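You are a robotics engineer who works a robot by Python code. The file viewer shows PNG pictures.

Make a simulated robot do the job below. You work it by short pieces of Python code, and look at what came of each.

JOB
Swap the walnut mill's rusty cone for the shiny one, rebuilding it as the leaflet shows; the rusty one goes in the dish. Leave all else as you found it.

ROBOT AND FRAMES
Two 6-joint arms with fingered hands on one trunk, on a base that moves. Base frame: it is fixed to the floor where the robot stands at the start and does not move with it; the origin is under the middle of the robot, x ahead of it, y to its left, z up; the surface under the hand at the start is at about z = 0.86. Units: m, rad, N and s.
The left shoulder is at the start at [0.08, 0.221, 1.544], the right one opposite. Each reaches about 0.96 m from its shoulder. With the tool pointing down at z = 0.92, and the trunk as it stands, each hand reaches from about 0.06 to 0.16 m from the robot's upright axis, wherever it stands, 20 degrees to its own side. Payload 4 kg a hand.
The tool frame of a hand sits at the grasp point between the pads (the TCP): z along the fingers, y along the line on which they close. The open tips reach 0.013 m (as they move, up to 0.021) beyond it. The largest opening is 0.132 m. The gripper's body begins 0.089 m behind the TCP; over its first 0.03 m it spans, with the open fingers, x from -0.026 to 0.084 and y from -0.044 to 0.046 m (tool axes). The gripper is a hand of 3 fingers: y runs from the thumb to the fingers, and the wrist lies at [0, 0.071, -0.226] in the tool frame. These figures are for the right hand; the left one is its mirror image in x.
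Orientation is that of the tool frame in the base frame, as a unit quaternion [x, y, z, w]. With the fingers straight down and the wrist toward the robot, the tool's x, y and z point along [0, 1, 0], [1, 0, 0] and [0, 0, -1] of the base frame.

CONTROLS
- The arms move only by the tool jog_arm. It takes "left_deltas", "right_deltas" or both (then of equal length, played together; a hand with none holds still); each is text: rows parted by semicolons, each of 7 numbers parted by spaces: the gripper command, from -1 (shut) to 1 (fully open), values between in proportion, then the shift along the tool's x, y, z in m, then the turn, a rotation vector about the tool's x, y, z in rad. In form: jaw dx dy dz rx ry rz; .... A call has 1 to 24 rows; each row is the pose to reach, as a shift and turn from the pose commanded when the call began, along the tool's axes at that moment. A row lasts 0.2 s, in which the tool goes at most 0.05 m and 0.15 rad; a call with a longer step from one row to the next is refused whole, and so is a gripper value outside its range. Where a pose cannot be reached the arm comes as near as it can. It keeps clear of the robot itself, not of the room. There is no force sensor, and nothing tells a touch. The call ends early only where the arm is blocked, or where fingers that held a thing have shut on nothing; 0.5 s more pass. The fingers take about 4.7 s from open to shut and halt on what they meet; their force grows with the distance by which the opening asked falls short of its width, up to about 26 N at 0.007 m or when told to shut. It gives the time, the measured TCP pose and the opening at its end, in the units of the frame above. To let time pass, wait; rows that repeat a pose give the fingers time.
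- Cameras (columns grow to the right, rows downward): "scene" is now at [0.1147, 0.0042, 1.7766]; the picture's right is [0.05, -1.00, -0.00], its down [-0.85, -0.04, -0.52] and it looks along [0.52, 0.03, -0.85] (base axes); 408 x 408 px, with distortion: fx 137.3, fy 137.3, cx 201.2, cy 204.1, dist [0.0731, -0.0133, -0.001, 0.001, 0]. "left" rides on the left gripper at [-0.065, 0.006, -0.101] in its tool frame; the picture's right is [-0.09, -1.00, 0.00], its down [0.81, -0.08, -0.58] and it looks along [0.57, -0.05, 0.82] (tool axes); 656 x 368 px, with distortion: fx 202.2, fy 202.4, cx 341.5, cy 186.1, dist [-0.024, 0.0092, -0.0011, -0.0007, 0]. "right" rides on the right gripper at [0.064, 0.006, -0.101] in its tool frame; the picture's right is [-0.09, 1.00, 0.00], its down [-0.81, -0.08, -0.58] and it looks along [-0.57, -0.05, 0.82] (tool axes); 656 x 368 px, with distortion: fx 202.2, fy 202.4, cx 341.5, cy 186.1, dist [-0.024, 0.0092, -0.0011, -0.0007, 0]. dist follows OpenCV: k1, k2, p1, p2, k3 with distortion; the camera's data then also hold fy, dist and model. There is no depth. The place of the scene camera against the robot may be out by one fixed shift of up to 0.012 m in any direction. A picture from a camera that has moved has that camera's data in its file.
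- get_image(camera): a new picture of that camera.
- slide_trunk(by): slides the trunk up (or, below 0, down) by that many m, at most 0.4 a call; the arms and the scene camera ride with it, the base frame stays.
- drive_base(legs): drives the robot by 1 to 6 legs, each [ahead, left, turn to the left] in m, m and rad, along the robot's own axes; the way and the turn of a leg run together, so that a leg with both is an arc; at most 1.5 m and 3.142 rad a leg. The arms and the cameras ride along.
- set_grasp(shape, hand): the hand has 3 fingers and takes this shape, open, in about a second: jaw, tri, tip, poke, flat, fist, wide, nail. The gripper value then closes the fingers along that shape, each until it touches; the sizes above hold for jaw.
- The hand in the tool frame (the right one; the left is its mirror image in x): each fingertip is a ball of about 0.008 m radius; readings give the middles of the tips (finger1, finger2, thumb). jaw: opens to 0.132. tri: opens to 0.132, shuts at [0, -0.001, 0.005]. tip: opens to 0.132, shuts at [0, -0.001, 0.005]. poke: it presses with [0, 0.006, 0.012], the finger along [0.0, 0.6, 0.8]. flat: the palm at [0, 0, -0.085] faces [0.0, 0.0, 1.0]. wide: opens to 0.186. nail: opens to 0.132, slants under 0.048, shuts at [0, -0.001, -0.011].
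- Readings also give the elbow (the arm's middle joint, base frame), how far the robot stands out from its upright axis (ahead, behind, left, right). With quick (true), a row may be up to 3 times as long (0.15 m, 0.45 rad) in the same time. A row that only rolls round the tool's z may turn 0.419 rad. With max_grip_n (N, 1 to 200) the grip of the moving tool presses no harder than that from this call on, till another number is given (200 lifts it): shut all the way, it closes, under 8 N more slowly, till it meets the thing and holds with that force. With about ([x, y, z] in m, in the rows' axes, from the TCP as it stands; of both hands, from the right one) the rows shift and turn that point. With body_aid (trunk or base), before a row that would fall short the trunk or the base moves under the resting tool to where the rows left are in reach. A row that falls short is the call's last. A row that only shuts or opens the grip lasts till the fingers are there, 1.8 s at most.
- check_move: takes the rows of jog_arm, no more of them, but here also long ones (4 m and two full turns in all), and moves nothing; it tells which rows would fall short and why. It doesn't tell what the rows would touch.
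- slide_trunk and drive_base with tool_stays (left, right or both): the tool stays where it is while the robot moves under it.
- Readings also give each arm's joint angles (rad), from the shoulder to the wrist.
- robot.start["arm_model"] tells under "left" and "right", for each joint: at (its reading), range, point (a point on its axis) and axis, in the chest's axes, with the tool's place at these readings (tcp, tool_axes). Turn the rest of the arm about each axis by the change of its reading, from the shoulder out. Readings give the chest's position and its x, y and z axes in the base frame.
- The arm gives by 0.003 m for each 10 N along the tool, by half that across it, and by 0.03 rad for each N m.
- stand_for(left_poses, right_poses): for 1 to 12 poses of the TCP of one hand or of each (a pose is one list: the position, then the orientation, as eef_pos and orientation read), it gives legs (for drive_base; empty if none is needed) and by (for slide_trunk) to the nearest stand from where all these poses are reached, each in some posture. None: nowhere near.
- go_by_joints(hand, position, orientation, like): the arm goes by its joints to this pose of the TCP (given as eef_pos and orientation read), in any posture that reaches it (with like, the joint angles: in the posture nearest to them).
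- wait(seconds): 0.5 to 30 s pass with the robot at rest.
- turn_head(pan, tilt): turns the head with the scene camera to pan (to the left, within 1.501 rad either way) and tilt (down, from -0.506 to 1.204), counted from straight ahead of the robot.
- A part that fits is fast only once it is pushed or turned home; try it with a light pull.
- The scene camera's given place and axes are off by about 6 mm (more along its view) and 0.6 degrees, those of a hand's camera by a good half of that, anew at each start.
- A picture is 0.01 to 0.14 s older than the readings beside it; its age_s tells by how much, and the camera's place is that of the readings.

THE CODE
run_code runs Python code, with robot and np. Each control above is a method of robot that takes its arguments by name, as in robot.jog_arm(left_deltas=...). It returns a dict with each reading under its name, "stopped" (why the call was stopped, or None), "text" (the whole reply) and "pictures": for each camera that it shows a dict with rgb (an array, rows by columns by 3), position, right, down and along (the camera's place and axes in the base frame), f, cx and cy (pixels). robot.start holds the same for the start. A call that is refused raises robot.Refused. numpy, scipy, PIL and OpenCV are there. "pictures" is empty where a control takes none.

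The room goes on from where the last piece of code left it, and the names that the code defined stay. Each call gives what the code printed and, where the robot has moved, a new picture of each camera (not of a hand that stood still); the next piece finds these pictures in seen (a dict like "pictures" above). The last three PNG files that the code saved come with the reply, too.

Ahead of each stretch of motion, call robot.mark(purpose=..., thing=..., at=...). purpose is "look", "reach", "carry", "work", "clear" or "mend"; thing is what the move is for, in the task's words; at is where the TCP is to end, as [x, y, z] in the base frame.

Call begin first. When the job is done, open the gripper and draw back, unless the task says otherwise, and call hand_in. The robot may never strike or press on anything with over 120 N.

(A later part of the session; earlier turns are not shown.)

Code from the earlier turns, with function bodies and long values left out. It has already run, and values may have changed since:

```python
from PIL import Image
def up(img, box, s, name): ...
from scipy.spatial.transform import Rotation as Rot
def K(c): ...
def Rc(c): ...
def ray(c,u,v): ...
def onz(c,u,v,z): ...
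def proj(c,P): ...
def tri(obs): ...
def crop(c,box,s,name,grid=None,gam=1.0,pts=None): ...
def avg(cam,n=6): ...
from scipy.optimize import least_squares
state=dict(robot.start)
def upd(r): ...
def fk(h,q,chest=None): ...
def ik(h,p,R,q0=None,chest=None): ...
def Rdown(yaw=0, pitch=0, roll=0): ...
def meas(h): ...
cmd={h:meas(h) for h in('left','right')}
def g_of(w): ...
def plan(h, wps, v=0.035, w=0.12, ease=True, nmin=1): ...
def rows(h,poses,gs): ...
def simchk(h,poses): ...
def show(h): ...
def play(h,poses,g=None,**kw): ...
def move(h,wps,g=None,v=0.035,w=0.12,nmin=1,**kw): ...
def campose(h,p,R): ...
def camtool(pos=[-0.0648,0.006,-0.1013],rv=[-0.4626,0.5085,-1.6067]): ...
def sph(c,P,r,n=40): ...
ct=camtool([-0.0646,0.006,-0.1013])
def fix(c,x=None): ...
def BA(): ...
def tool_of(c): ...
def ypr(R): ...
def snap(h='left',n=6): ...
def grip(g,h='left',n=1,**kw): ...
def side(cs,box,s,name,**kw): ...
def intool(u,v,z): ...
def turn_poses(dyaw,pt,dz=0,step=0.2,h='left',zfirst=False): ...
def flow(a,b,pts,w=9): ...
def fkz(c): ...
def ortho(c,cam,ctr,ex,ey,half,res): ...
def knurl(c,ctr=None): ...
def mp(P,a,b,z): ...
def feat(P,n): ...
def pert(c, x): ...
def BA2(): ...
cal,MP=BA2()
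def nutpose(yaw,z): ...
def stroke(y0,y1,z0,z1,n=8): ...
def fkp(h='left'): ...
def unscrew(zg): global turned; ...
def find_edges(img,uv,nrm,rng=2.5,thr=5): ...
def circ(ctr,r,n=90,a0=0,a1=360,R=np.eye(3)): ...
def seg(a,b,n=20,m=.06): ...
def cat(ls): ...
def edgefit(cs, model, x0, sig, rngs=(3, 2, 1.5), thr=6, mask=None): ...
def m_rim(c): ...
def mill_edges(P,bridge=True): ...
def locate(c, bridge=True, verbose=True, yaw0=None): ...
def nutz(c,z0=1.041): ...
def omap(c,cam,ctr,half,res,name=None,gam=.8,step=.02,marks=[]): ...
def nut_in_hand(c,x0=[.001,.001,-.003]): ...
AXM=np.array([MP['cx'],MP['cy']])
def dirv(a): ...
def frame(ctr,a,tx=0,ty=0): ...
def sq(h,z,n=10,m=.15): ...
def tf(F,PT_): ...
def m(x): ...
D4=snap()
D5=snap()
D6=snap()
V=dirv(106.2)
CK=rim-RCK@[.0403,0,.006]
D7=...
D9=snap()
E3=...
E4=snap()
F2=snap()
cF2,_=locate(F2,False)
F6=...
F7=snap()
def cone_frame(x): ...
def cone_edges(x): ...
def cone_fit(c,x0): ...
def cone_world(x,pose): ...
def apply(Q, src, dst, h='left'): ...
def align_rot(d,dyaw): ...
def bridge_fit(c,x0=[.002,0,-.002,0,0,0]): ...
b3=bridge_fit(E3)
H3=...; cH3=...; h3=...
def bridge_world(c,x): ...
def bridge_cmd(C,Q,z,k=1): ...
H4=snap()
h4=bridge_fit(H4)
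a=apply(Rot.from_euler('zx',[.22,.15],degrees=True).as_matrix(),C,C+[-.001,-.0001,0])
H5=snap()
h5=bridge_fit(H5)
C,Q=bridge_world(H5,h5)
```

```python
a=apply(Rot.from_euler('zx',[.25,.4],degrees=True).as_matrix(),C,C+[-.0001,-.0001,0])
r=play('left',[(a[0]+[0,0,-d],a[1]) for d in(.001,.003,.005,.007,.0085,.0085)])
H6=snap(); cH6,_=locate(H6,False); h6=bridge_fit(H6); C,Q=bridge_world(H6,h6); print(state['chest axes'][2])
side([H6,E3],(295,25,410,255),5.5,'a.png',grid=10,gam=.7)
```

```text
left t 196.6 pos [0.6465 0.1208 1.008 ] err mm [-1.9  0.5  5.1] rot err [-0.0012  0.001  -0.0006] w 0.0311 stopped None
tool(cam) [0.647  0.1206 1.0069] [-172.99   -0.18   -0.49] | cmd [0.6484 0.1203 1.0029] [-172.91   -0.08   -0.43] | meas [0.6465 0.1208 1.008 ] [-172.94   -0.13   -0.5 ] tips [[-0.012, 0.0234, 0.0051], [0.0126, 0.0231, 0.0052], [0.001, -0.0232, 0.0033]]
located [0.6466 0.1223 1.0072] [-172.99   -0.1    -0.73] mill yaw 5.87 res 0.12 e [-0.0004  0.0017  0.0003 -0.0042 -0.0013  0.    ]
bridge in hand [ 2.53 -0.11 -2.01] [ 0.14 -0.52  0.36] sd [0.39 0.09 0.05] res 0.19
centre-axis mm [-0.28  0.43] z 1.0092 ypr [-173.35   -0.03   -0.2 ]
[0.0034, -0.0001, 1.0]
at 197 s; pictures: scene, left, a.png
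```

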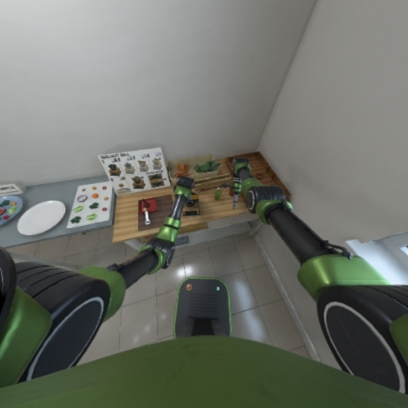

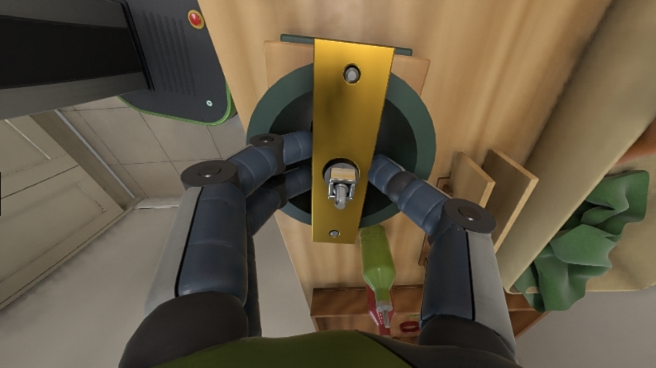

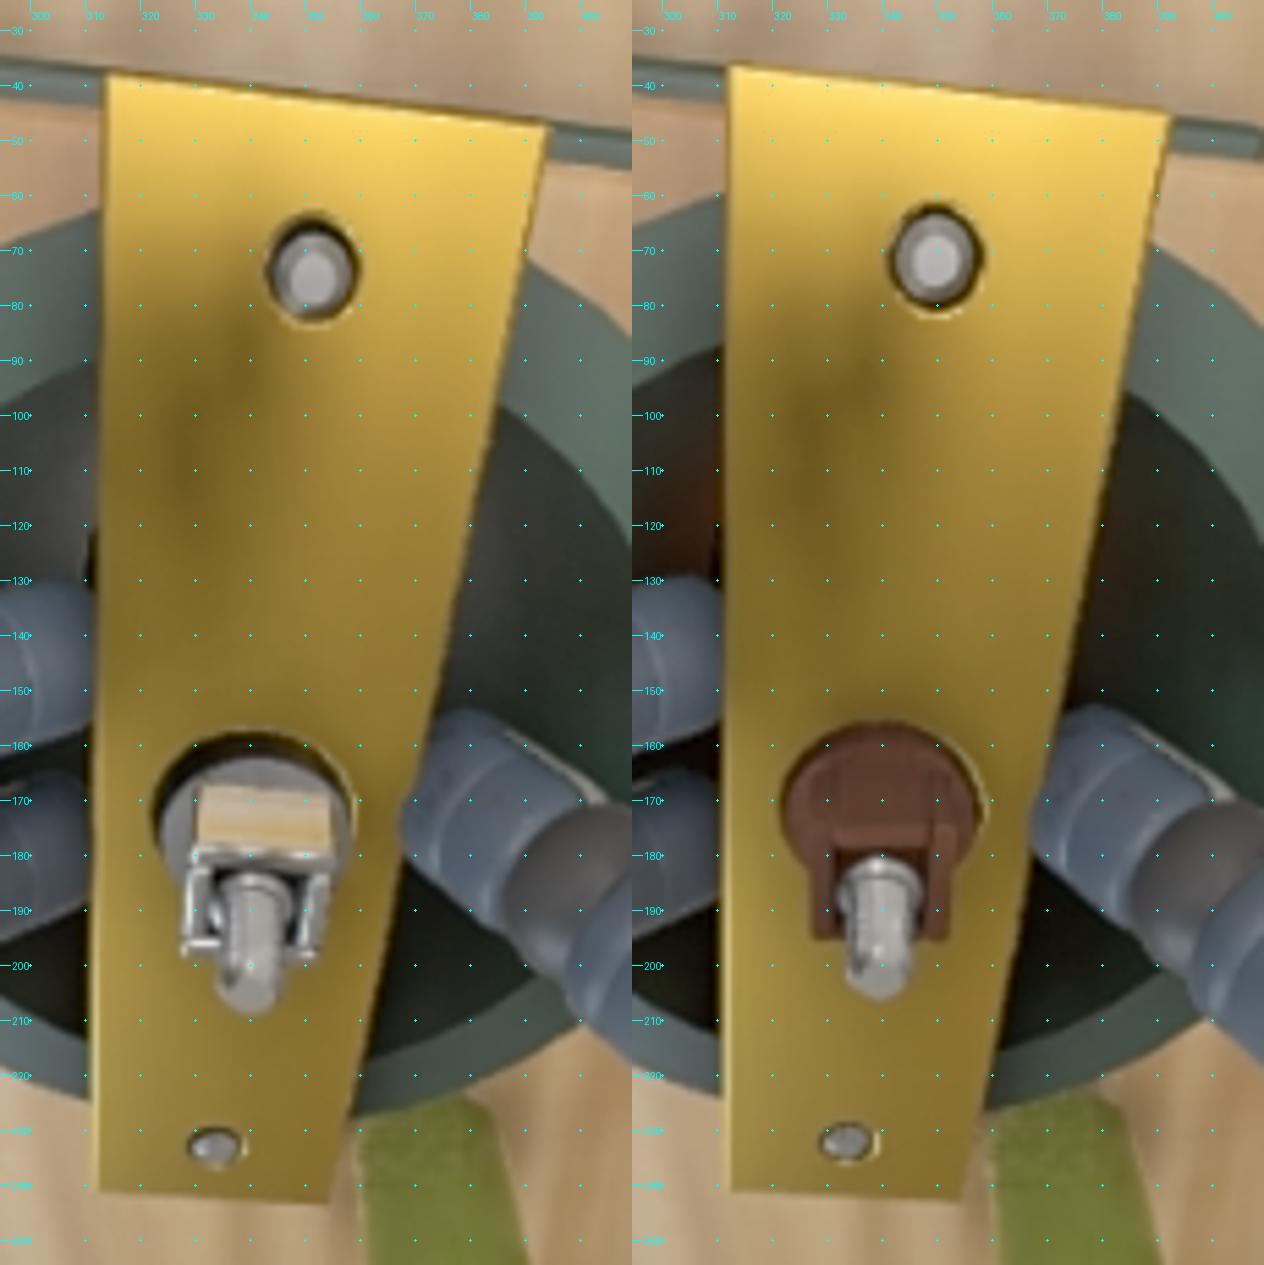

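```python
p,R=cmd['left']; p=p+[0,0,.0025]
robot.mark(purpose='clear',thing='bridge of the walnut mill',at=[p[0],p[1],1.06])
r=play('left',[(p,R),(p,R)],g_of(.046))
H7=snap(); cH7,_=locate(H7,True); h7=bridge_fit(H7); bridge_world(H7,h7)
RK2=Rdown(-74.2,0,16.5); KP=CK+[-.0005,0,0.0]
if state['left_grip_width']>.04:
    robot.mark(purpose='reach',thing='crank of the walnut mill',at=list(KP))
    poses=plan('left',[([p[0],p[1],1.055],R),([.63,.17,1.07],Rdown(-160,0,2)),([.545,.375,1.035],Rdown(-95,0,12)),(KP-RK2[:,2]*.07,RK2),(KP-RK2[:,2]*.004,RK2)],v=.03,w=.125)
    if simchk('left',poses):
        r=play('left',poses,[g_of(.046)]*3+[g_of(.028)]*(len(poses)-3))
        K1=snap(); side([D4,D9,K1],(280,40,410,285),4.1,'a.png',grid=10,gam=.8)
```

```text
left t 197.7 pos [0.6478 0.1191 1.0062] err mm [-0.6 -1.2  0.8] rot err [-0.0014  0.0038 -0.0006] w 0.0455 stopped None
tool(cam) [0.6458 0.1204 1.0066] [-172.95   -0.21   -0.61] | cmd [0.6484 0.1203 1.0054] [-172.91   -0.08   -0.43] | meas [0.6478 0.1191 1.0062] [-172.94   -0.29   -0.51] tips [[-0.013, 0.0309, 0.0051], [0.0125, 0.03, 0.0045], [0.0005, -0.031, 0.0037]]
located [0.6469 0.1219 1.0062] [-172.96   -0.23   -0.76] mill yaw 7.03 res 0.16 e [ 0.0011  0.0015 -0.0004 -0.0026  0.0002 -0.    ]
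bridge in hand [ 2.21 -0.   -2.89] [ 0.93 -0.44  0.17] sd [0.41 0.09 0.05] res 0.23
centre-axis mm [-0.15  0.38] z 1.0092 ypr [-173.12    0.64   -0.22]
n 19 maxerr 0.0000 qmin [-0.21  0.1   0.    1.31 -0.74 -1.5  -2.8 ] qmax [ 0.26  0.38  0.    1.8  -0.22 -1.15 -1.31]
left t 202.1 pos [0.5445 0.4184 0.8979] err mm [-2.1 -0.9  1.7] rot err [-0.0023  0.0039  0.0019] w 0.0283 stopped None
tool(cam) [0.5449 0.419  0.8982] [-74.19  15.57   4.33] | cmd [0.5466 0.4193 0.8962] [-74.2   15.66   4.43] | meas [0.5445 0.4184 0.8979] [-74.09  15.44   4.34] tips [[-0.0126, 0.0216, 0.005], [0.0121, 0.0213, 0.0057], [0.0006, -0.0228, 0.0042]]
at 202 s; pictures: scene, left, a.png
```

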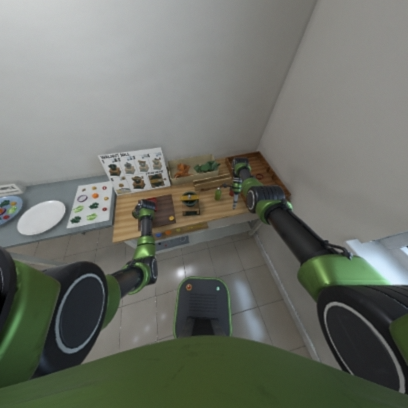

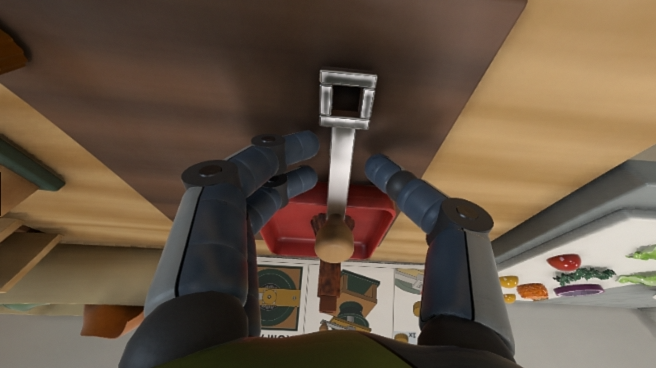

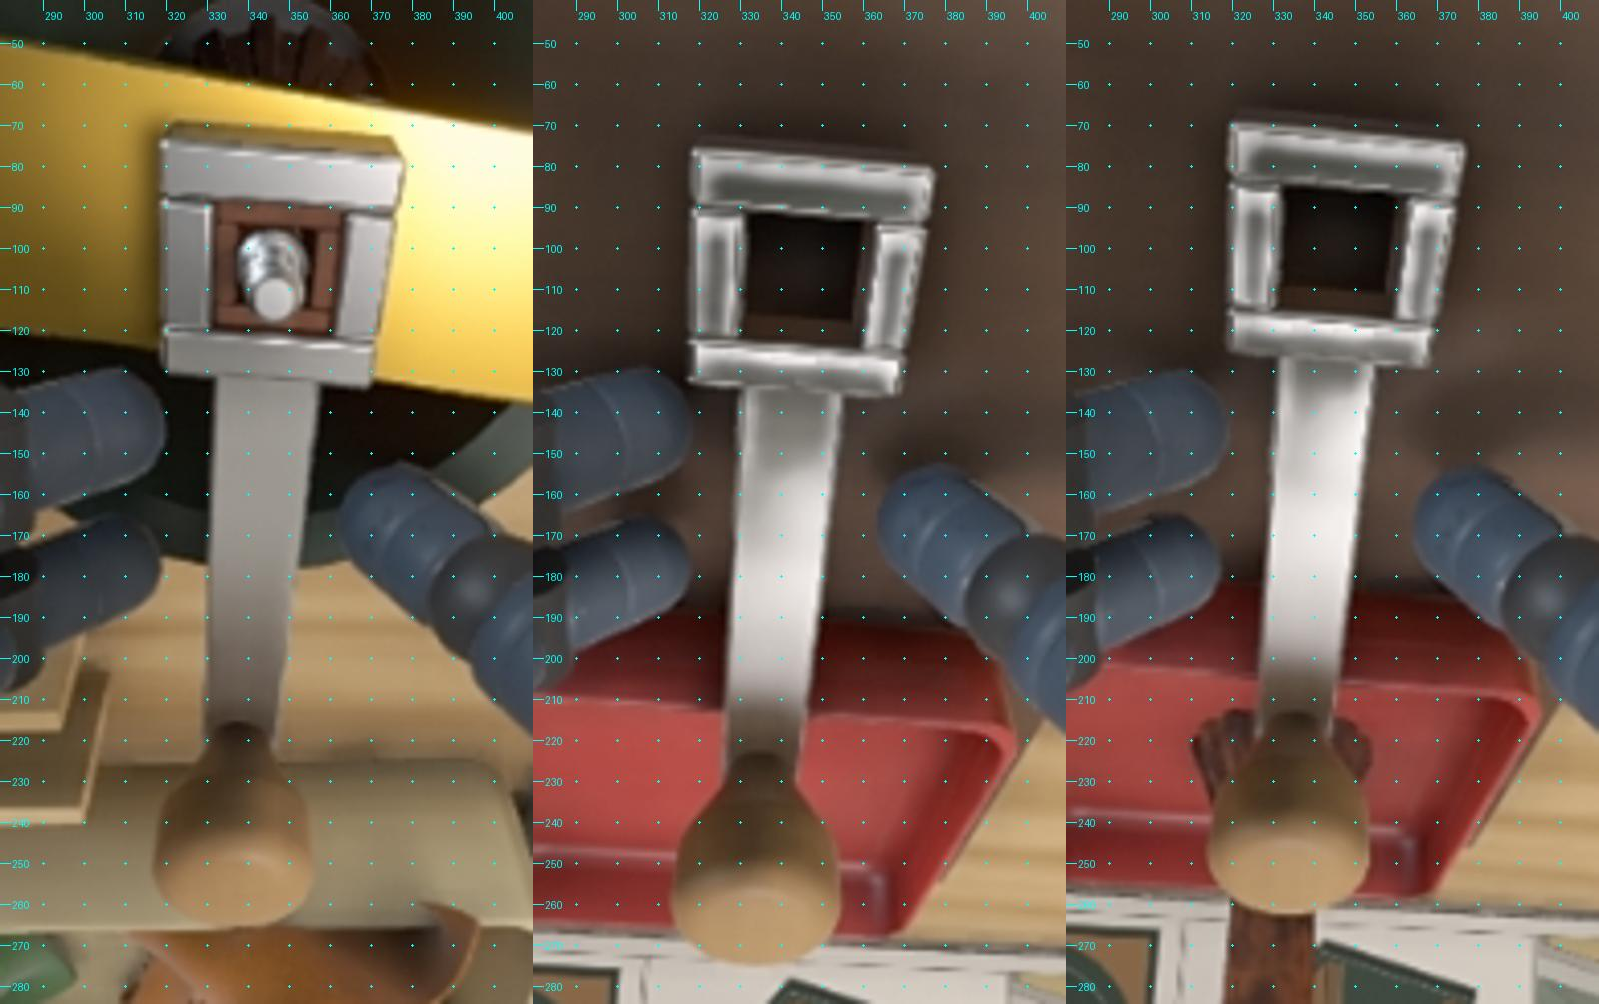

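```python
def crank_model(x,k):
    cam=fix(ct); F=(np.array(x[:3]),Rot.from_rotvec(x[3:6]).as_matrix())
    P,T=tf(F,cat(sq(k[3],0.0003,16,.1)+[seg((.02,s*k[4],.0045),(.07,s*k[4],.0045),30) for s in(-1,1)]))
    kc=F[0]+F[1]@[k[0],0,k[1]]; d=kc-cam['position']; d/=np.linalg.norm(d); a=np.cross([0,1,0],d); a/=np.linalg.norm(a); b=np.cross(d,a)
    return cam,*cat([(P,T),circ(kc,k[2],10,-112,-72,np.c_[a,b,d]),circ(kc,k[2],10,76,116,np.c_[a,b,d]),circ(kc+a*k[5],k[2],14,-18,20,np.c_[a,b,d])])
p,R=D4['loc']; x0=np.r_[R.T@(np.array([*AXM,1.026])-p),0,0,0]
x,sd,res,uv=edgefit([D4],lambda x:[crank_model(x[:6],x[6:])],[*x0,.082,-.02,.0125,.0127,.0067,-.001],[.0002,.0005,.0001,.0005,.0005,.02,.0005,.003,.002,.001,.001,.002],(5,3,2,1.5))
print(x,res); KK=x[6:]; d4=x[:6]
def crank_fit(c,x0=None):
    x0=d4 if x0 is None else x0
    x,sd,res,uv=edgefit([c],lambda x:[crank_model(x,KK)],x0,[.004]*3+[.03,.05,.05],(6,4,2.5,1.5)); c['kuv']=uv[0]
    print('crank in hand',(x[:3]*1e3).round(2),np.degrees(x[3:]).round(2),'sd',np.degrees(sd[3:]).round(2),'res %.2f'%res); return x
for c in(D4,D5,D6,D7,D9): crank_fit(c)
k1=crank_fit(K1,d4+[-.001,0,.004,0,.02,0])
ims=[]
for c in(D4,K1):
    crop(c,(300,55,390,275),5,'/tmp/_t.jpg',gam=.7,pts=c['kuv']); ims.append(np.array(Image.open('/tmp/_t.jpg')))
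Image.fromarray(np.hstack(ims)).save('a.png')
```

```text
[-0.0364 -0.0002 -0.0053  0.0001 -0.     -0.0153  0.0823 -0.0184  0.0123  0.0125  0.0065 -0.0029] 0.27742362061966
crank in hand [-36.49  -0.05  -5.94] [ 0.88 -0.52 -1.13] sd [0.26 0.29 0.08] res 0.24
crank in hand [-36.63   0.83  -6.02] [ 2.63 -0.31 -0.34] sd [0.26 0.33 0.09] res 0.32
crank in hand [-36.46   0.05  -6.05] [ 2.07 -1.37  0.46] sd [0.25 0.22 0.07] res 0.23
crank in hand [-36.78   0.24  -6.47] [2.81 0.11 0.36] sd [0.27 0.21 0.06] res 0.28
crank in hand [-35.98   0.41  -6.32] [-0.44  1.95 -0.36] sd [0.3  0.69 0.07] res 0.22
crank in hand [-37.85   0.4   -1.66] [-0.03  2.06 -0.04] sd [0.27 0.25 0.07] res 0.27
at 202 s; pictures: a.png
```

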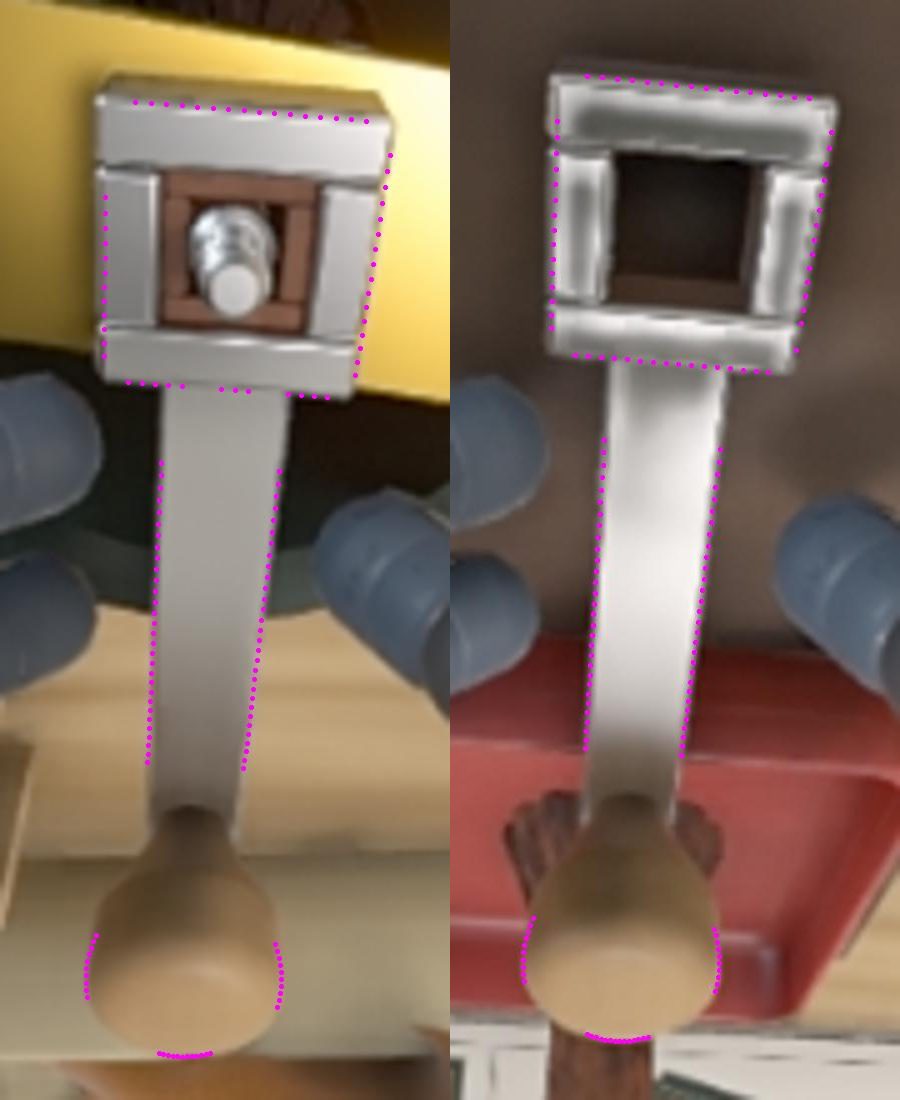

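```python
side([D4,K1],(310,60,385,140),10.5,'a.png',grid=5,gam=.7)
side([D4,K1],(300,200,375,275),10.5,'b.png',grid=5,gam=.7)
print(tri([(fix(F6),130,23.5),(fix(K1),377.2,74.6)]),tri([(fix(F6),130,23.5),(fix(D9),377.3,80.5)]))
crop(F7,(105,10,285,150),8,'c.png',grid=10,gam=.7)
```

```text
(array([0.4953, 0.4186, 0.8823]), [0.0004, 0.0004]) (array([0.4967, 0.4192, 0.8841]), [0.0006, 0.0006])
at 202 s; pictures: a.png, b.png, c.png
```

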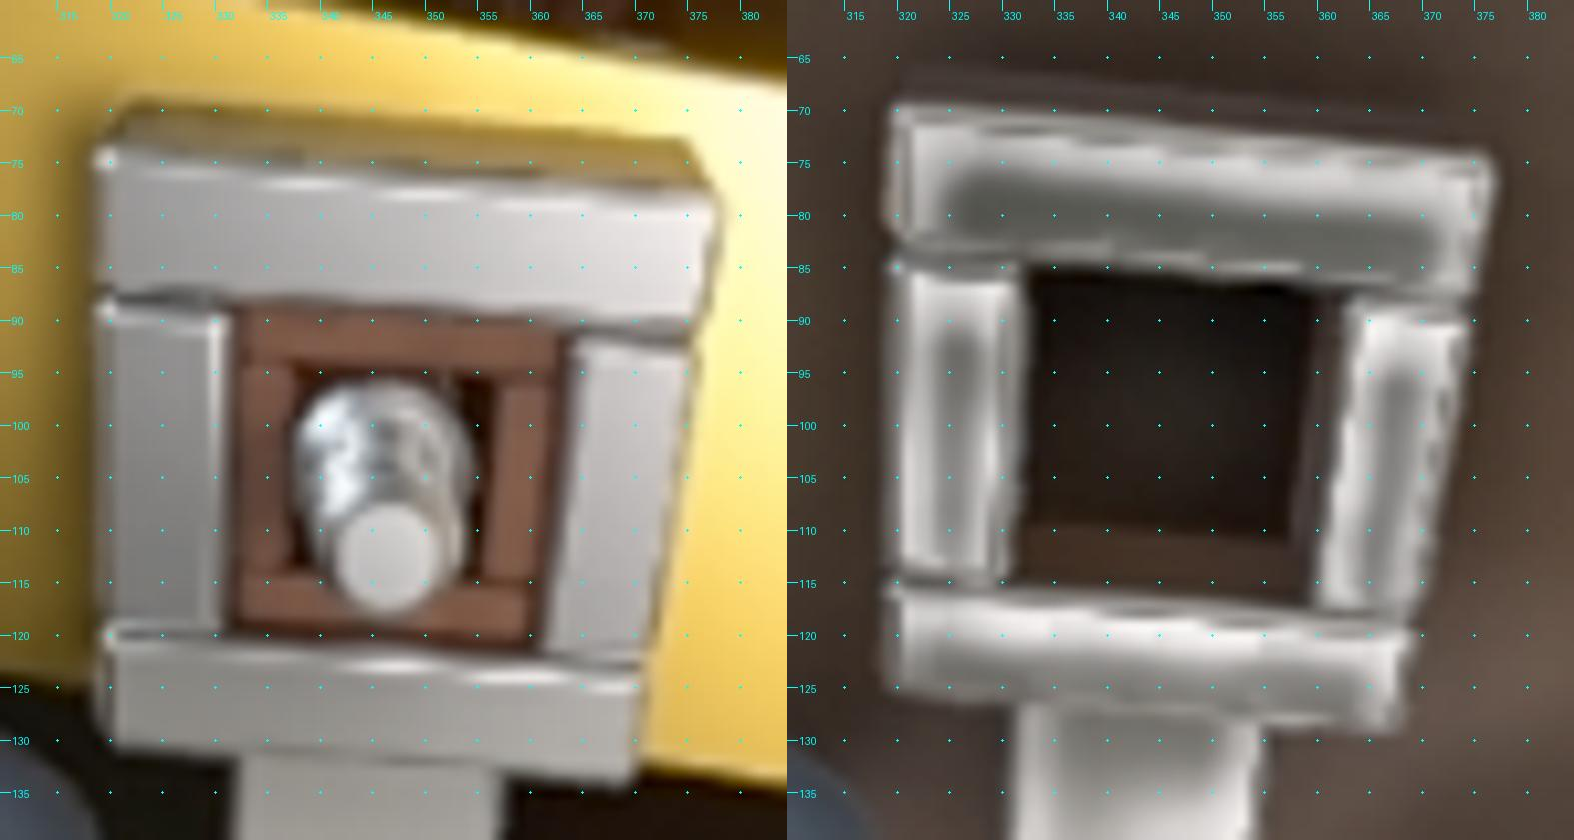

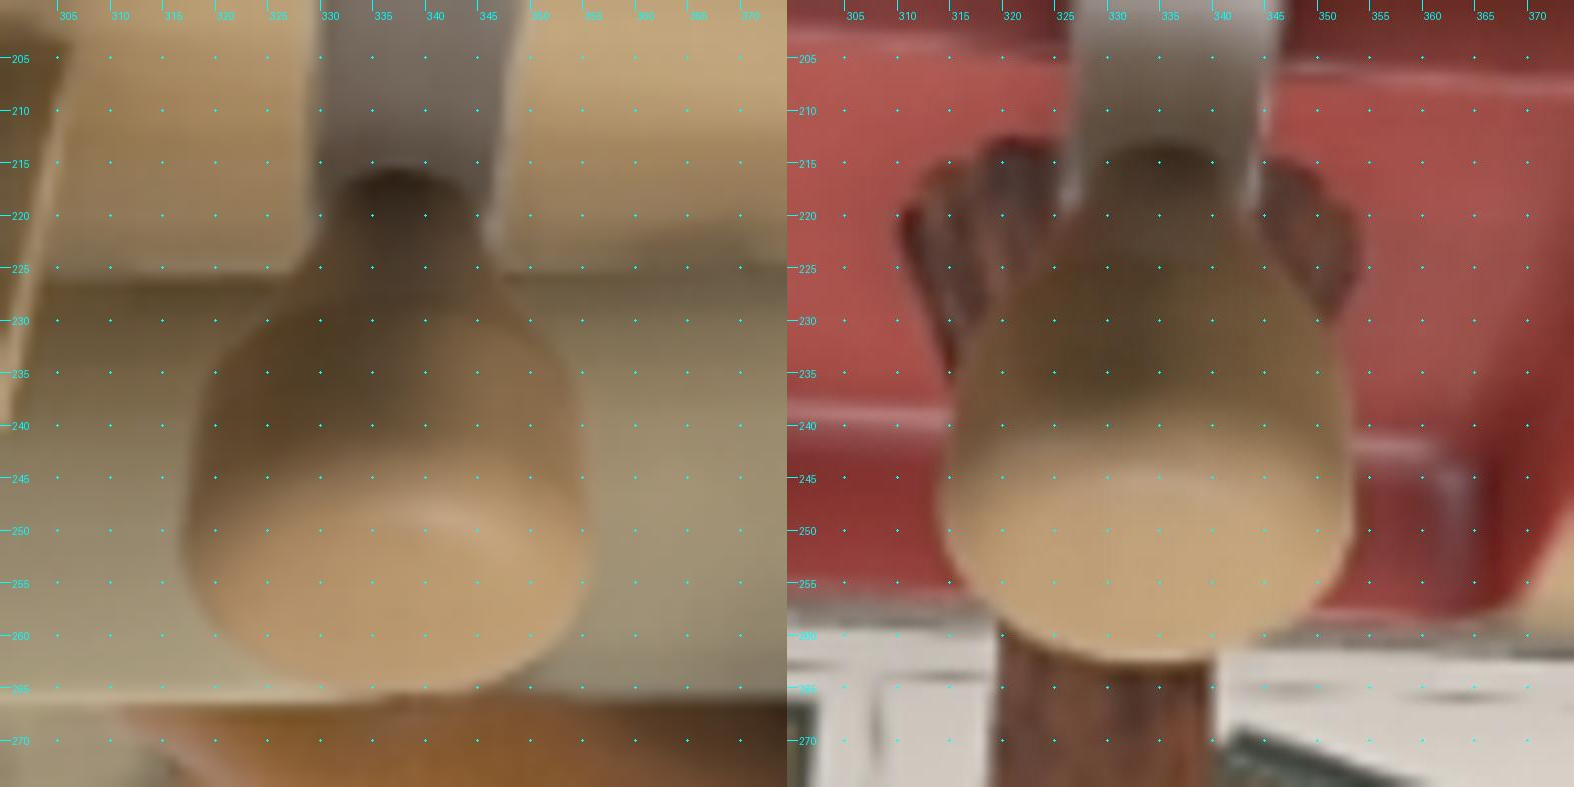

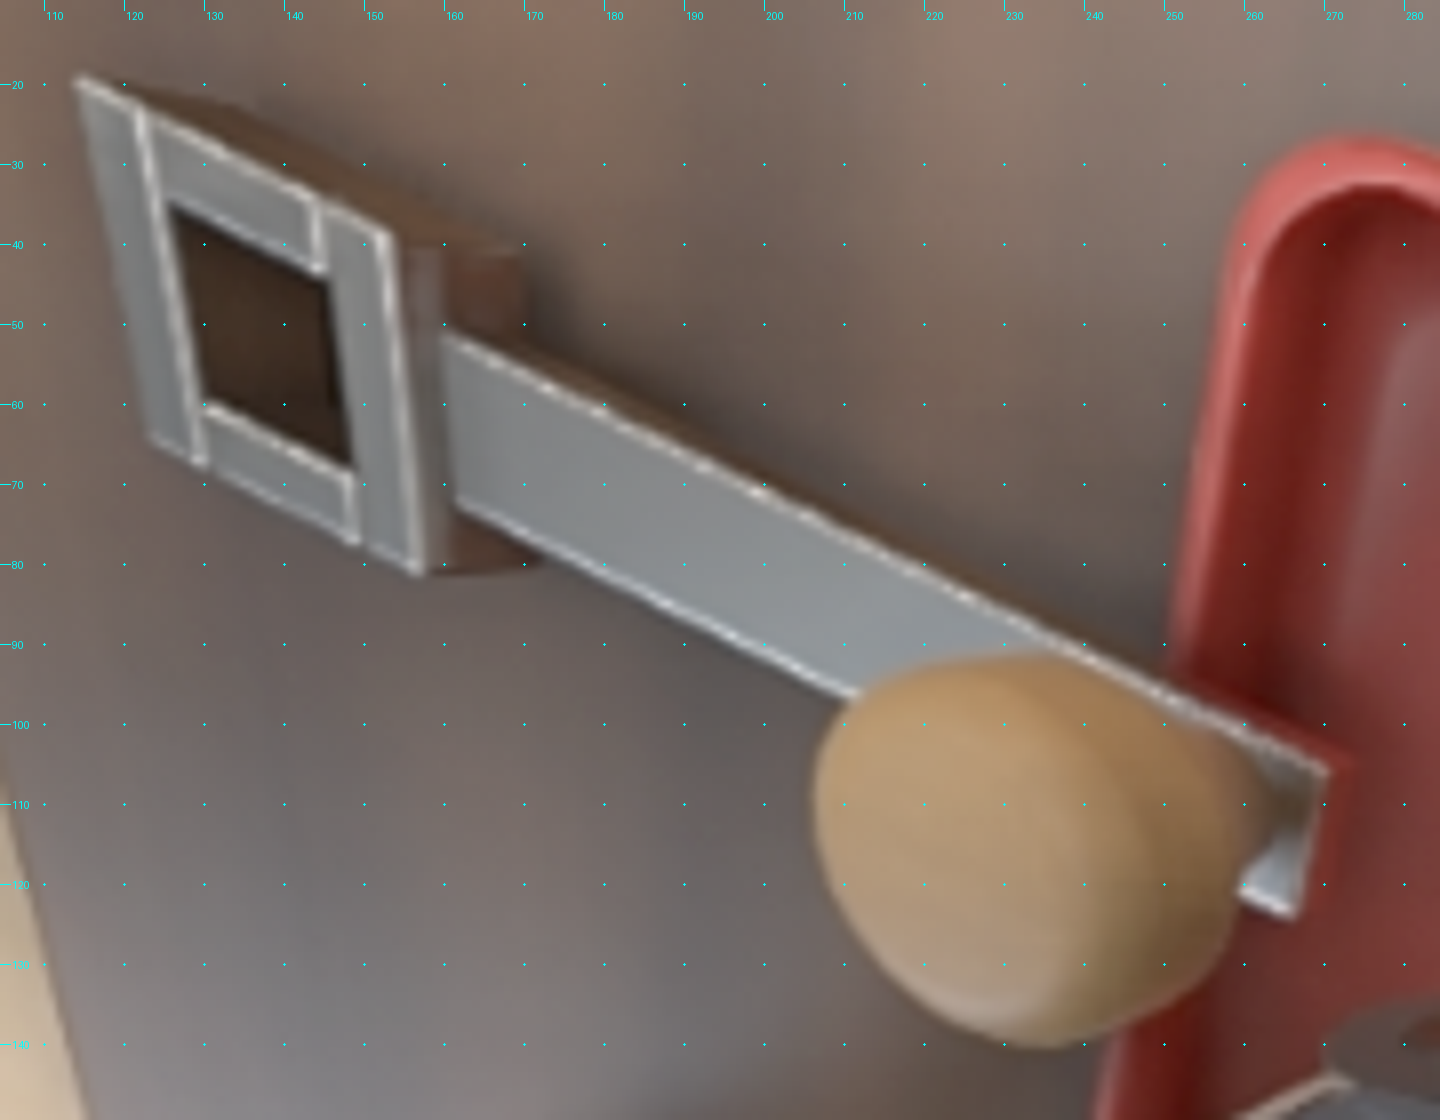

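```python
cK1=fix(K1); pk,Rk=K1['tool']; hub=pk+Rk@k1[:3]; v0=hub[:2]@V; print(hub,v0)
Pp=[]
for u,v in((160,51.3),(270.3,105.8)):
    o,d=ray(fix(F7),u,v); Pp.append(o+d*(v0+.0062-o[:2]@V)/(d[:2]@V))
e=Pp[1]-Pp[0]; print(Pp,np.linalg.norm(e),np.degrees(np.arcsin(e[2]/np.linalg.norm(e))))
ref=[(318.4,87.6),(375.7,91.4),(318.6,118.6),(371.2,122.6),(318.5,73),(378,77.6),(319,130.5),(369.8,134.4),(337.4,215.6),(316.6,252),(355.7,253.5),(335.5,265.8)]
zs=[-.0045]*8+[-.0012,-.0262,-.0262,-.0315]
F0=(np.array([-.0365,0,-.0053]),Rot.from_euler('z',-1.0,degrees=True).as_matrix())
KM=np.array([F0[1].T@(intool(u,v,z)-F0[0]) for (u,v),z in zip(ref,zs)]); print(KM*1e3)
KM[:,:2]-=KM[:8,:2].mean(0)
def crank_pnp(pts):
    W=np.ones((12,2)); W[9:11,1]=.1; W[11,0]=.1
    s=least_squares(lambda x:((proj(fix(ct),x[:3]+KM@Rot.from_rotvec(x[3:]).as_matrix().T)-pts)*W).ravel(),d4,x_scale=[.001]*3+[.02]*3)
    print('pnp',(s.x[:3]*1e3).round(2),np.degrees(s.x[3:]).round(2),'rms %.2f'%s.fun.std()); return s.x
crank_pnp(ref)
kp=crank_pnp([(318.8,83.5),(374.7,87.9),(318.7,114.4),(369.4,118.2),(319,69.2),(377,74),(318.7,125.5),(367.6,129.4),(335.6,213.1),(313.8,248.5),(353.6,250),(333.3,262.6)])
```

```text
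[0.5096 0.4086 0.8891] 0.2502002062238244
[array([0.5201, 0.4181, 0.8824]), array([0.5979, 0.4407, 0.9022])] 0.08336017644213173 13.72612518617937
[[ -7.059   13.6397   0.8   ]
 [ -7.3766 -12.3844   0.8   ]
 [  6.8445  13.4357   0.8   ]
 [  6.936  -12.5523   0.8   ]
 [-12.884   13.6419   0.8   ]
 [-13.0142 -12.4574   0.8   ]
 [ 12.8236  13.1861   0.8   ]
 [ 13.0096 -12.7816   0.8   ]
 [ 74.0547   0.1734   4.1   ]
 [ 81.8199  12.2248 -20.9   ]
 [ 81.6679 -12.0271 -20.9   ]
 [ 87.4729   0.1231 -26.2   ]]
pnp [-36.58   0.47  -5.3 ] [-0. -0. -1.] rms 0.00
pnp [-37.57   0.79  -1.05] [ 0.03  2.22 -0.15] rms 0.36
at 202 s; pictures: none, as the robot has not moved
```

```python
p,R=cmd['left']; KP2=p+R@[-.0005,0,.002]
r=play('left',[(KP2,R)]*2,g_of(.024),max_grip_n=12)
K2=snap(); k2=crank_fit(K2,k1+[0,0,-.002,0,0,0])
if -.0055<k2[2]<-.0028:
    r=grip(-1); 
    K3=snap(); k3=crank_fit(K3,k2)
    side([K2,K3],(280,40,410,285),5,'a.png',grid=10,gam=.8)
```

```text
left t 202.9 pos [0.5439 0.4194 0.8962] err mm [-2.8  0.1  2.1] rot err [-0.0023  0.0039  0.0019] w 0.0249 stopped None
tool(cam) [0.5459 0.4206 0.8966] [-74.25  15.58   4.17] | cmd [0.5467 0.4193 0.8941] [-74.2   15.66   4.43] | meas [0.5439 0.4194 0.8962] [-74.09  15.44   4.34] tips [[-0.0121, 0.0209, 0.0058], [0.0119, 0.0206, 0.0054], [-0.0004, -0.021, 0.0043]]
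crank in hand [-36.98   0.72  -2.11] [ 0.37  2.99 -0.22] sd [0.29 0.26 0.08] res 0.30
at 203 s; pictures: scene, left
```

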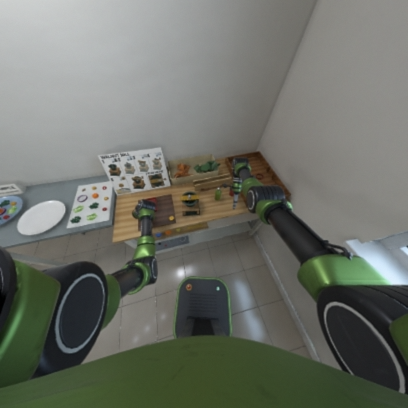

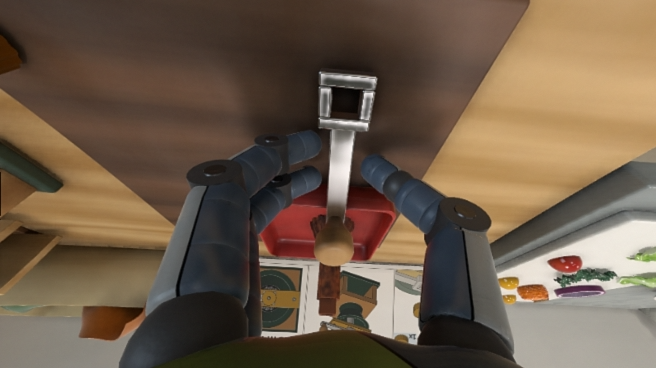

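```python
r=grip(-1)
K3=snap(); k3=crank_fit(K3,k2)
t=np.array(K3['tips']); wid=(t[0,1]+t[1,1])/2-t[2,1]-.016; print(wid)
side([D5,K2,K3],(280,40,410,285),4.1,'a.png',grid=10,gam=.8)
omap(H7,cH7,[*AXM,1.026],.015,.00004,'b.png',step=.005,gam=.7)
```

```text
left t 204.7 pos [0.5438 0.4194 0.8959] err mm [-2.9  0.1  1.8] rot err [-0.0023  0.0039  0.0019] w 0.0112 stopped None
tool(cam) [0.5458 0.4206 0.8963] [-74.24  15.57   4.16] | cmd [0.5467 0.4193 0.8941] [-74.2   15.66   4.43] | meas [0.5438 0.4194 0.8959] [-74.09  15.44   4.34] tips [[-0.0122, 0.013, 0.0045], [0.0113, 0.0125, 0.0049], [-0.0007, -0.0124, 0.0031]]
crank in hand [-37.25   0.41  -3.81] [ 2.74  2.08 -0.17] sd [0.26 0.3  0.08] res 0.24
0.009149999999999998
at 205 s; pictures: scene, left, a.png, b.png
```

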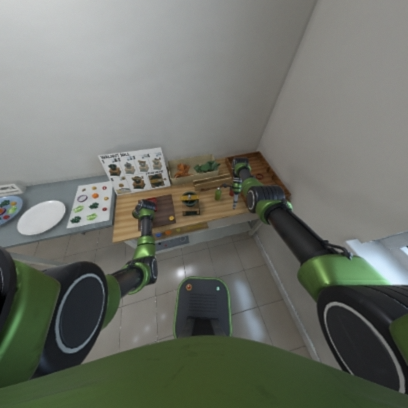

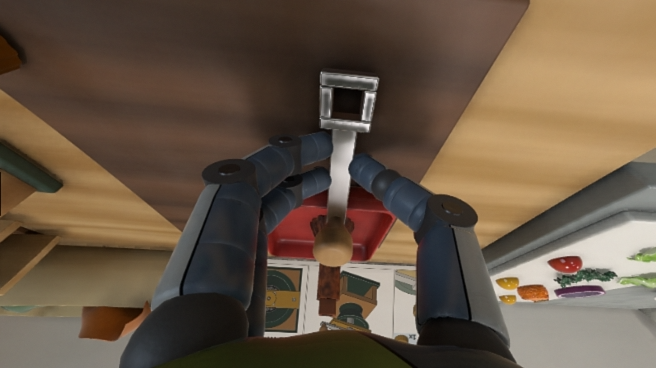

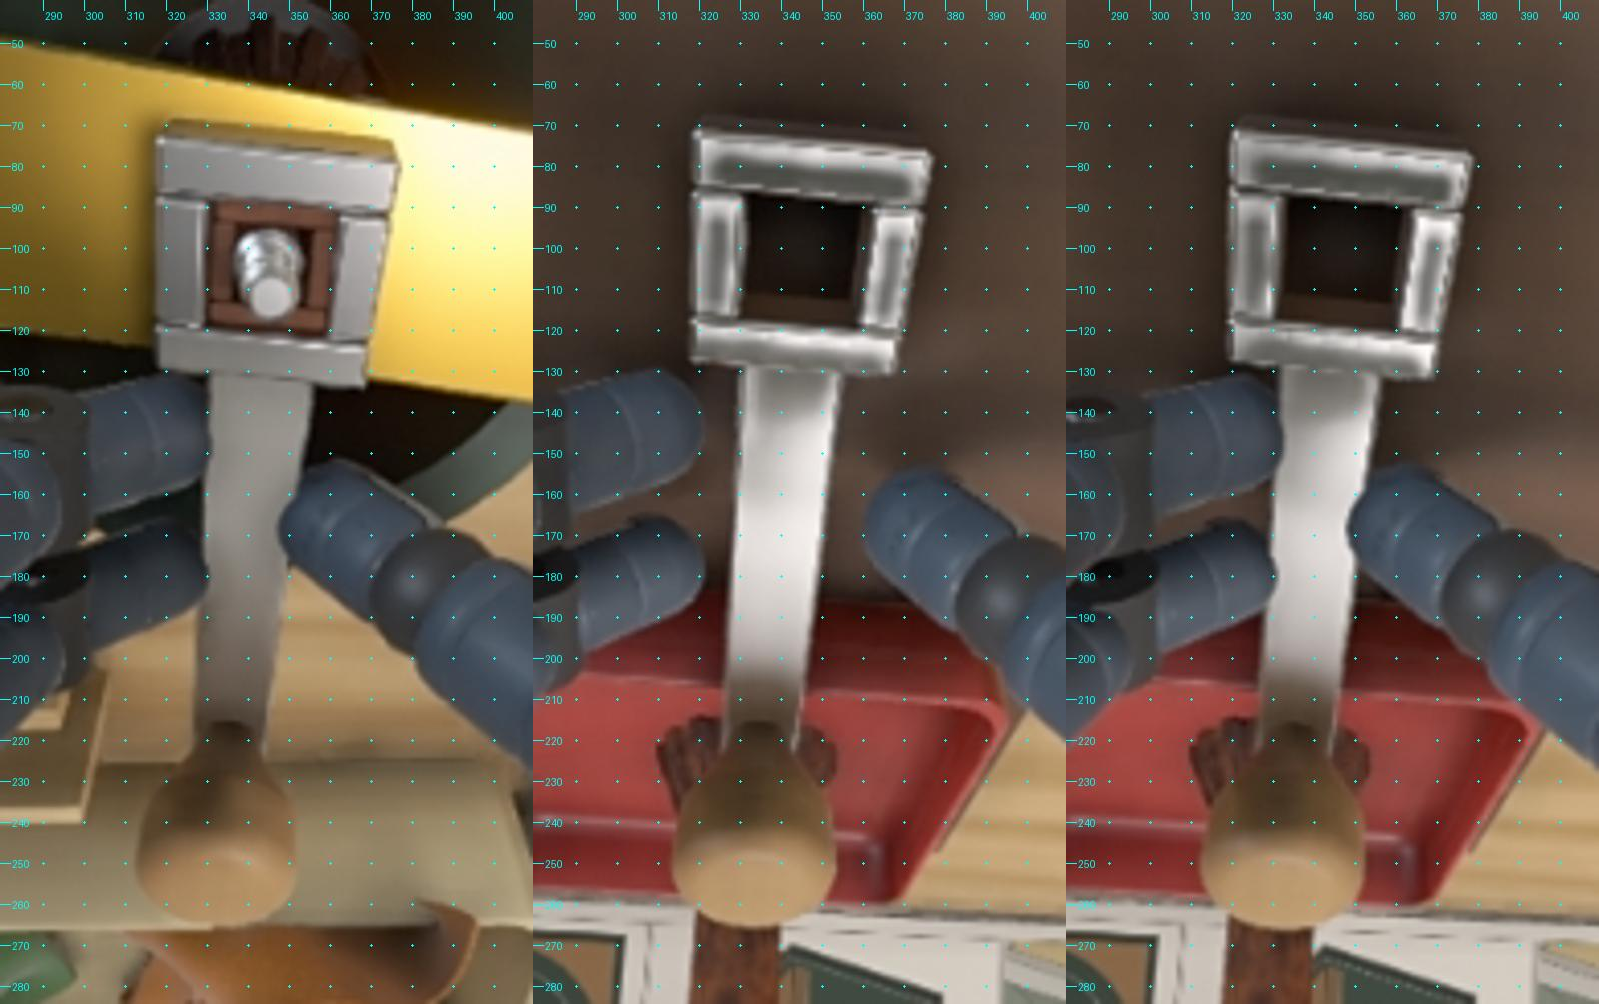

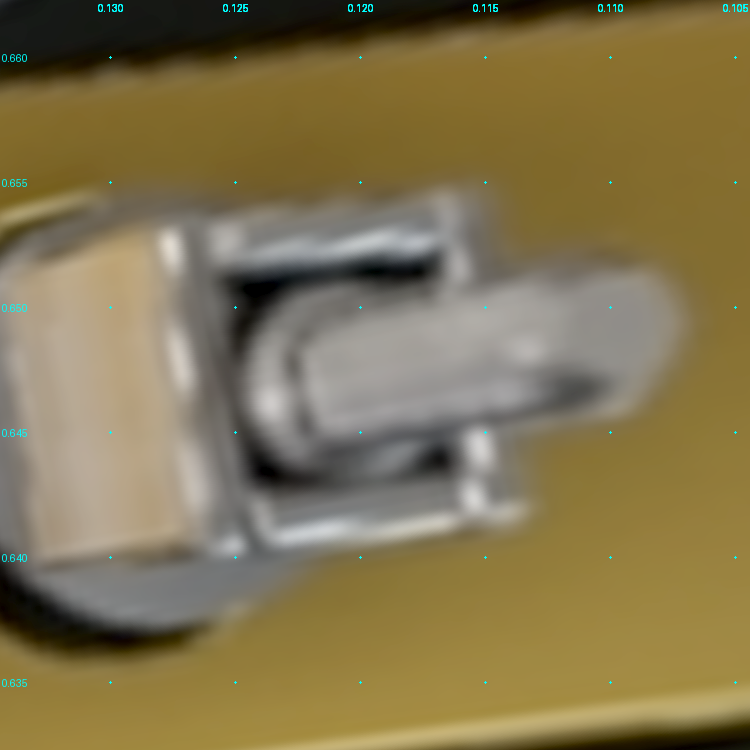

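```python
RK3=Rdown(-174.4,2.6,0); hov=np.array([*AXM,1.0415])-RK3@k3[:3]+[.0015,-.0017,-.0015]; print(hov)
robot.mark(purpose='carry',thing='crank of the walnut mill',at=[hov[0],hov[1],1.022])
p,R=cmd['left']
r=move('left',[(p+[-.002,0,.04],R),([.545,.385,1.03],Rdown(-92,1,11)),([.63,.15,1.07],Rdown(-160,2.6,2)),([hov[0],hov[1],1.06],RK3),(hov,RK3)],v=.028,w=.11)
K4=snap(); cK4,_=locate(K4,True); k4=crank_fit(K4,k3)
crop(K4,(280,20,410,285),4.5,'a.png',grid=10,gam=.8); crop(K4,(310,60,385,140),14,'b.png',grid=5,gam=.6)
```

```text
[0.6527 0.0807 1.0362]
n 21 maxerr 0.0000 qmin [-0.28  0.14  0.    1.36 -0.73 -1.52 -2.76] qmax [ 0.26  0.44  0.    1.81 -0.24 -1.21 -1.34]
left t 210.0 pos [0.6526 0.08   1.0383] err mm [-0.1 -0.7  2.1] rot err [-0.0033 -0.0002  0.0042] w 0.0116 stopped None
tool(cam) [0.6522 0.0813 1.0381] [-174.18   -2.57   -0.34] | cmd [0.6527 0.0807 1.0362] [-174.4    -2.59   -0.25] | meas [0.6526 0.08   1.0383] [-174.17   -2.57   -0.46] tips [[-0.0122, 0.013, 0.0045], [0.0123, 0.0116, 0.0051], [-0.0007, -0.0124, 0.0031]]
located [0.6513 0.0818 1.0385] [-174.2    -2.58   -0.73] mill yaw 6.92 res 0.11 e [-0.0009  0.0004  0.0004 -0.0068  0.0001 -0.    ]
crank in hand [-36.79   0.47  -7.92] [ 2.48 -1.95 -0.57] sd [0.31 0.23 0.07] res 0.27
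at 210 s; pictures: scene, left, a.png, b.png
```

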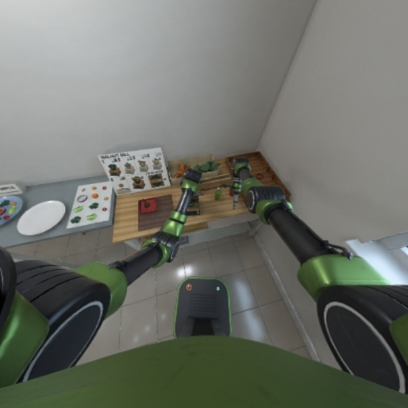

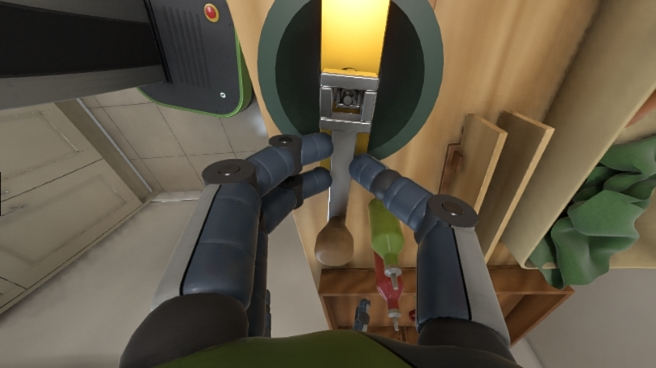

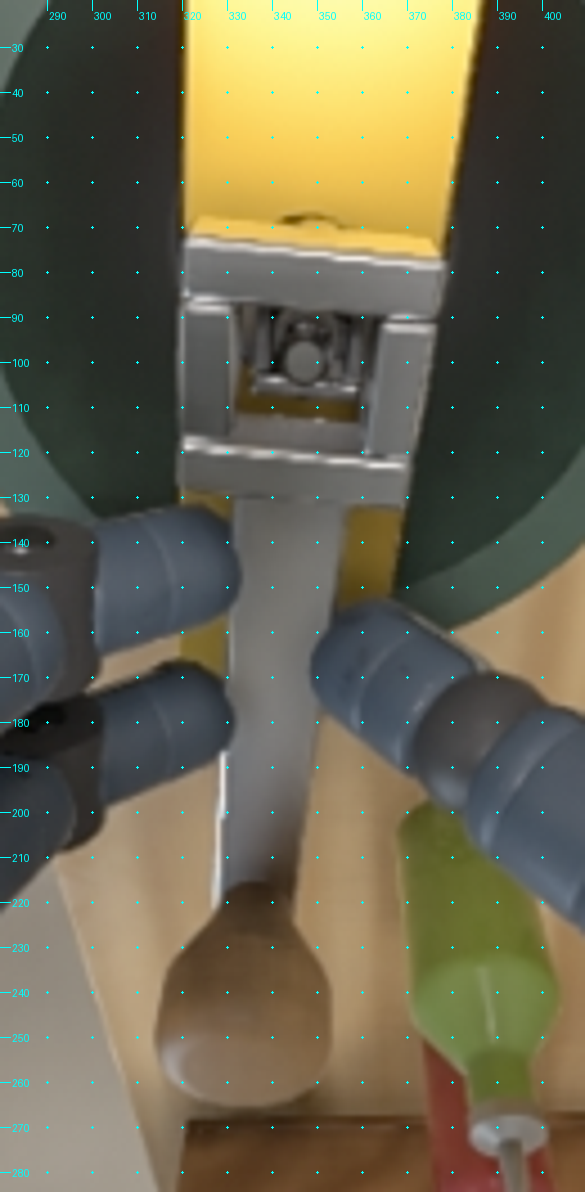

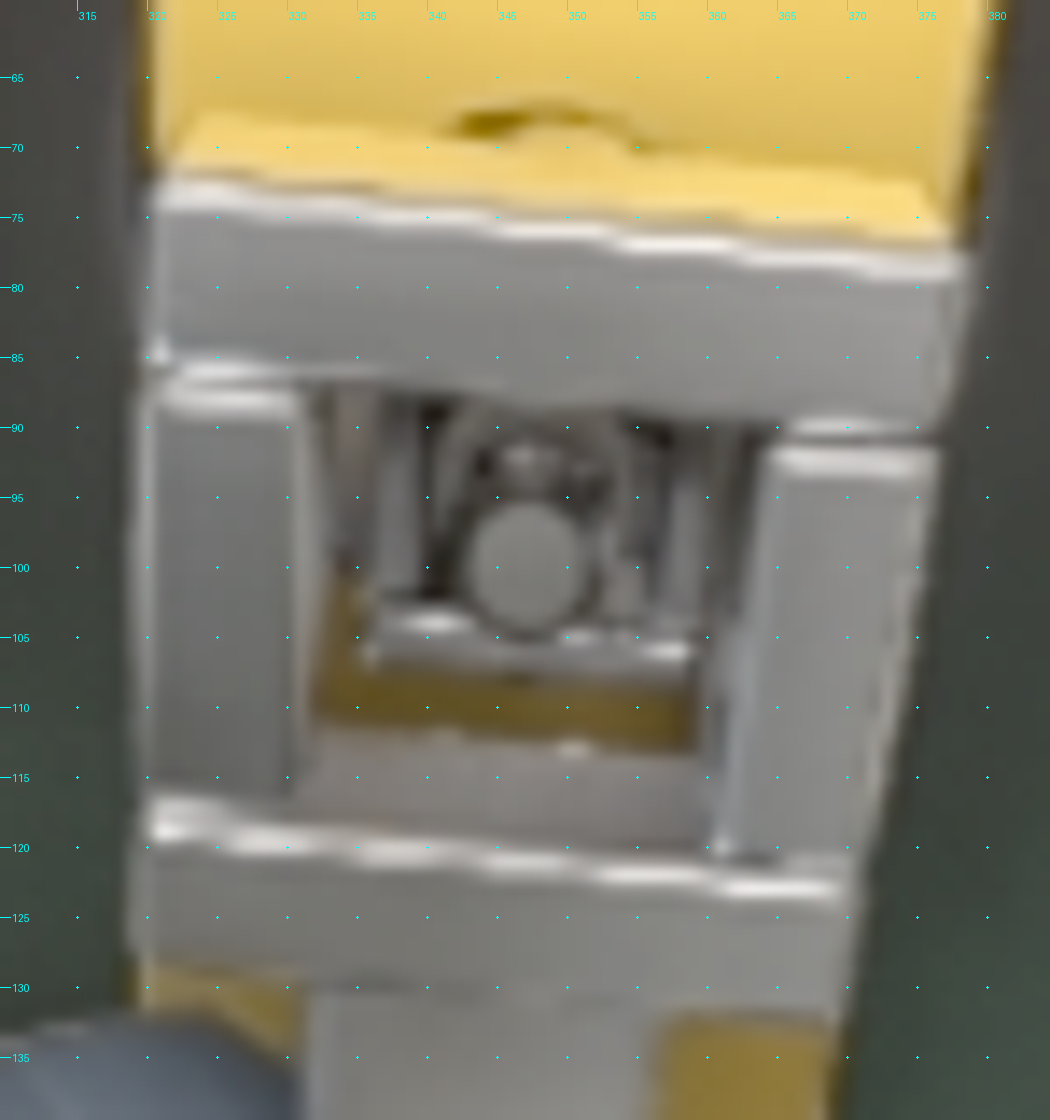

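```python
k4p=crank_pnp([(319.3,86.6),(376.7,91.2),(318.6,117.0),(371,121.3),(320,71.8),(378.7,77),(318.6,128.3),(369.3,132.2),(335.3,215.3),(313.8,251),(353.4,252.5),(333.3,265.6)])
p,R=K4['loc']; Qk=R@Rot.from_rotvec(k4p[3:]).as_matrix(); top=p+R@k4p[:3]; bot=top+Qk[:,2]*.0123
print('hub top',top,'bottom',bot,(bot[:2]-AXM)*1e3,ypr(Qk))
print('tip',(onz(cK4,347.2,99.7,1.0368)[:2]-AXM)*1e3)
for nm,a,b,z in(('hole',(331.5,111.2),(359.3,113.7),bot[2]),('square',(335.3,107.3),(359.3,109),1.025),('hub back',(323.5,67.5),(375.3,72.3),bot[2])):
    A_=onz(cK4,*a,z);B_=onz(cK4,*b,z);print(nm,((A_+B_)[:2]/2-AXM)*1e3,np.linalg.norm(A_-B_),np.degrees(np.arctan2(*(B_-A_)[[1,0]])))
```

```text
pnp [-36.87   0.27  -3.91] [-0.56  1.13  0.31] rms 0.44
hub top [0.6474 0.1185 1.0422] bottom [0.6468 0.118  1.0299] [-0.5016 -1.3618] [-174.52   -3.02   -1.9 ]
tip [0.0421 0.2191]
hole [ 0.6129 -7.9015] 0.015168640518421598 6.6782200834089425
square [ 1.3201 -6.738 ] 0.013480527600312058 7.747169878265124
hub back [-1.532  12.3552] 0.025302773417357007 6.647817690715055
at 210 s; pictures: none, as the robot has not moved
```

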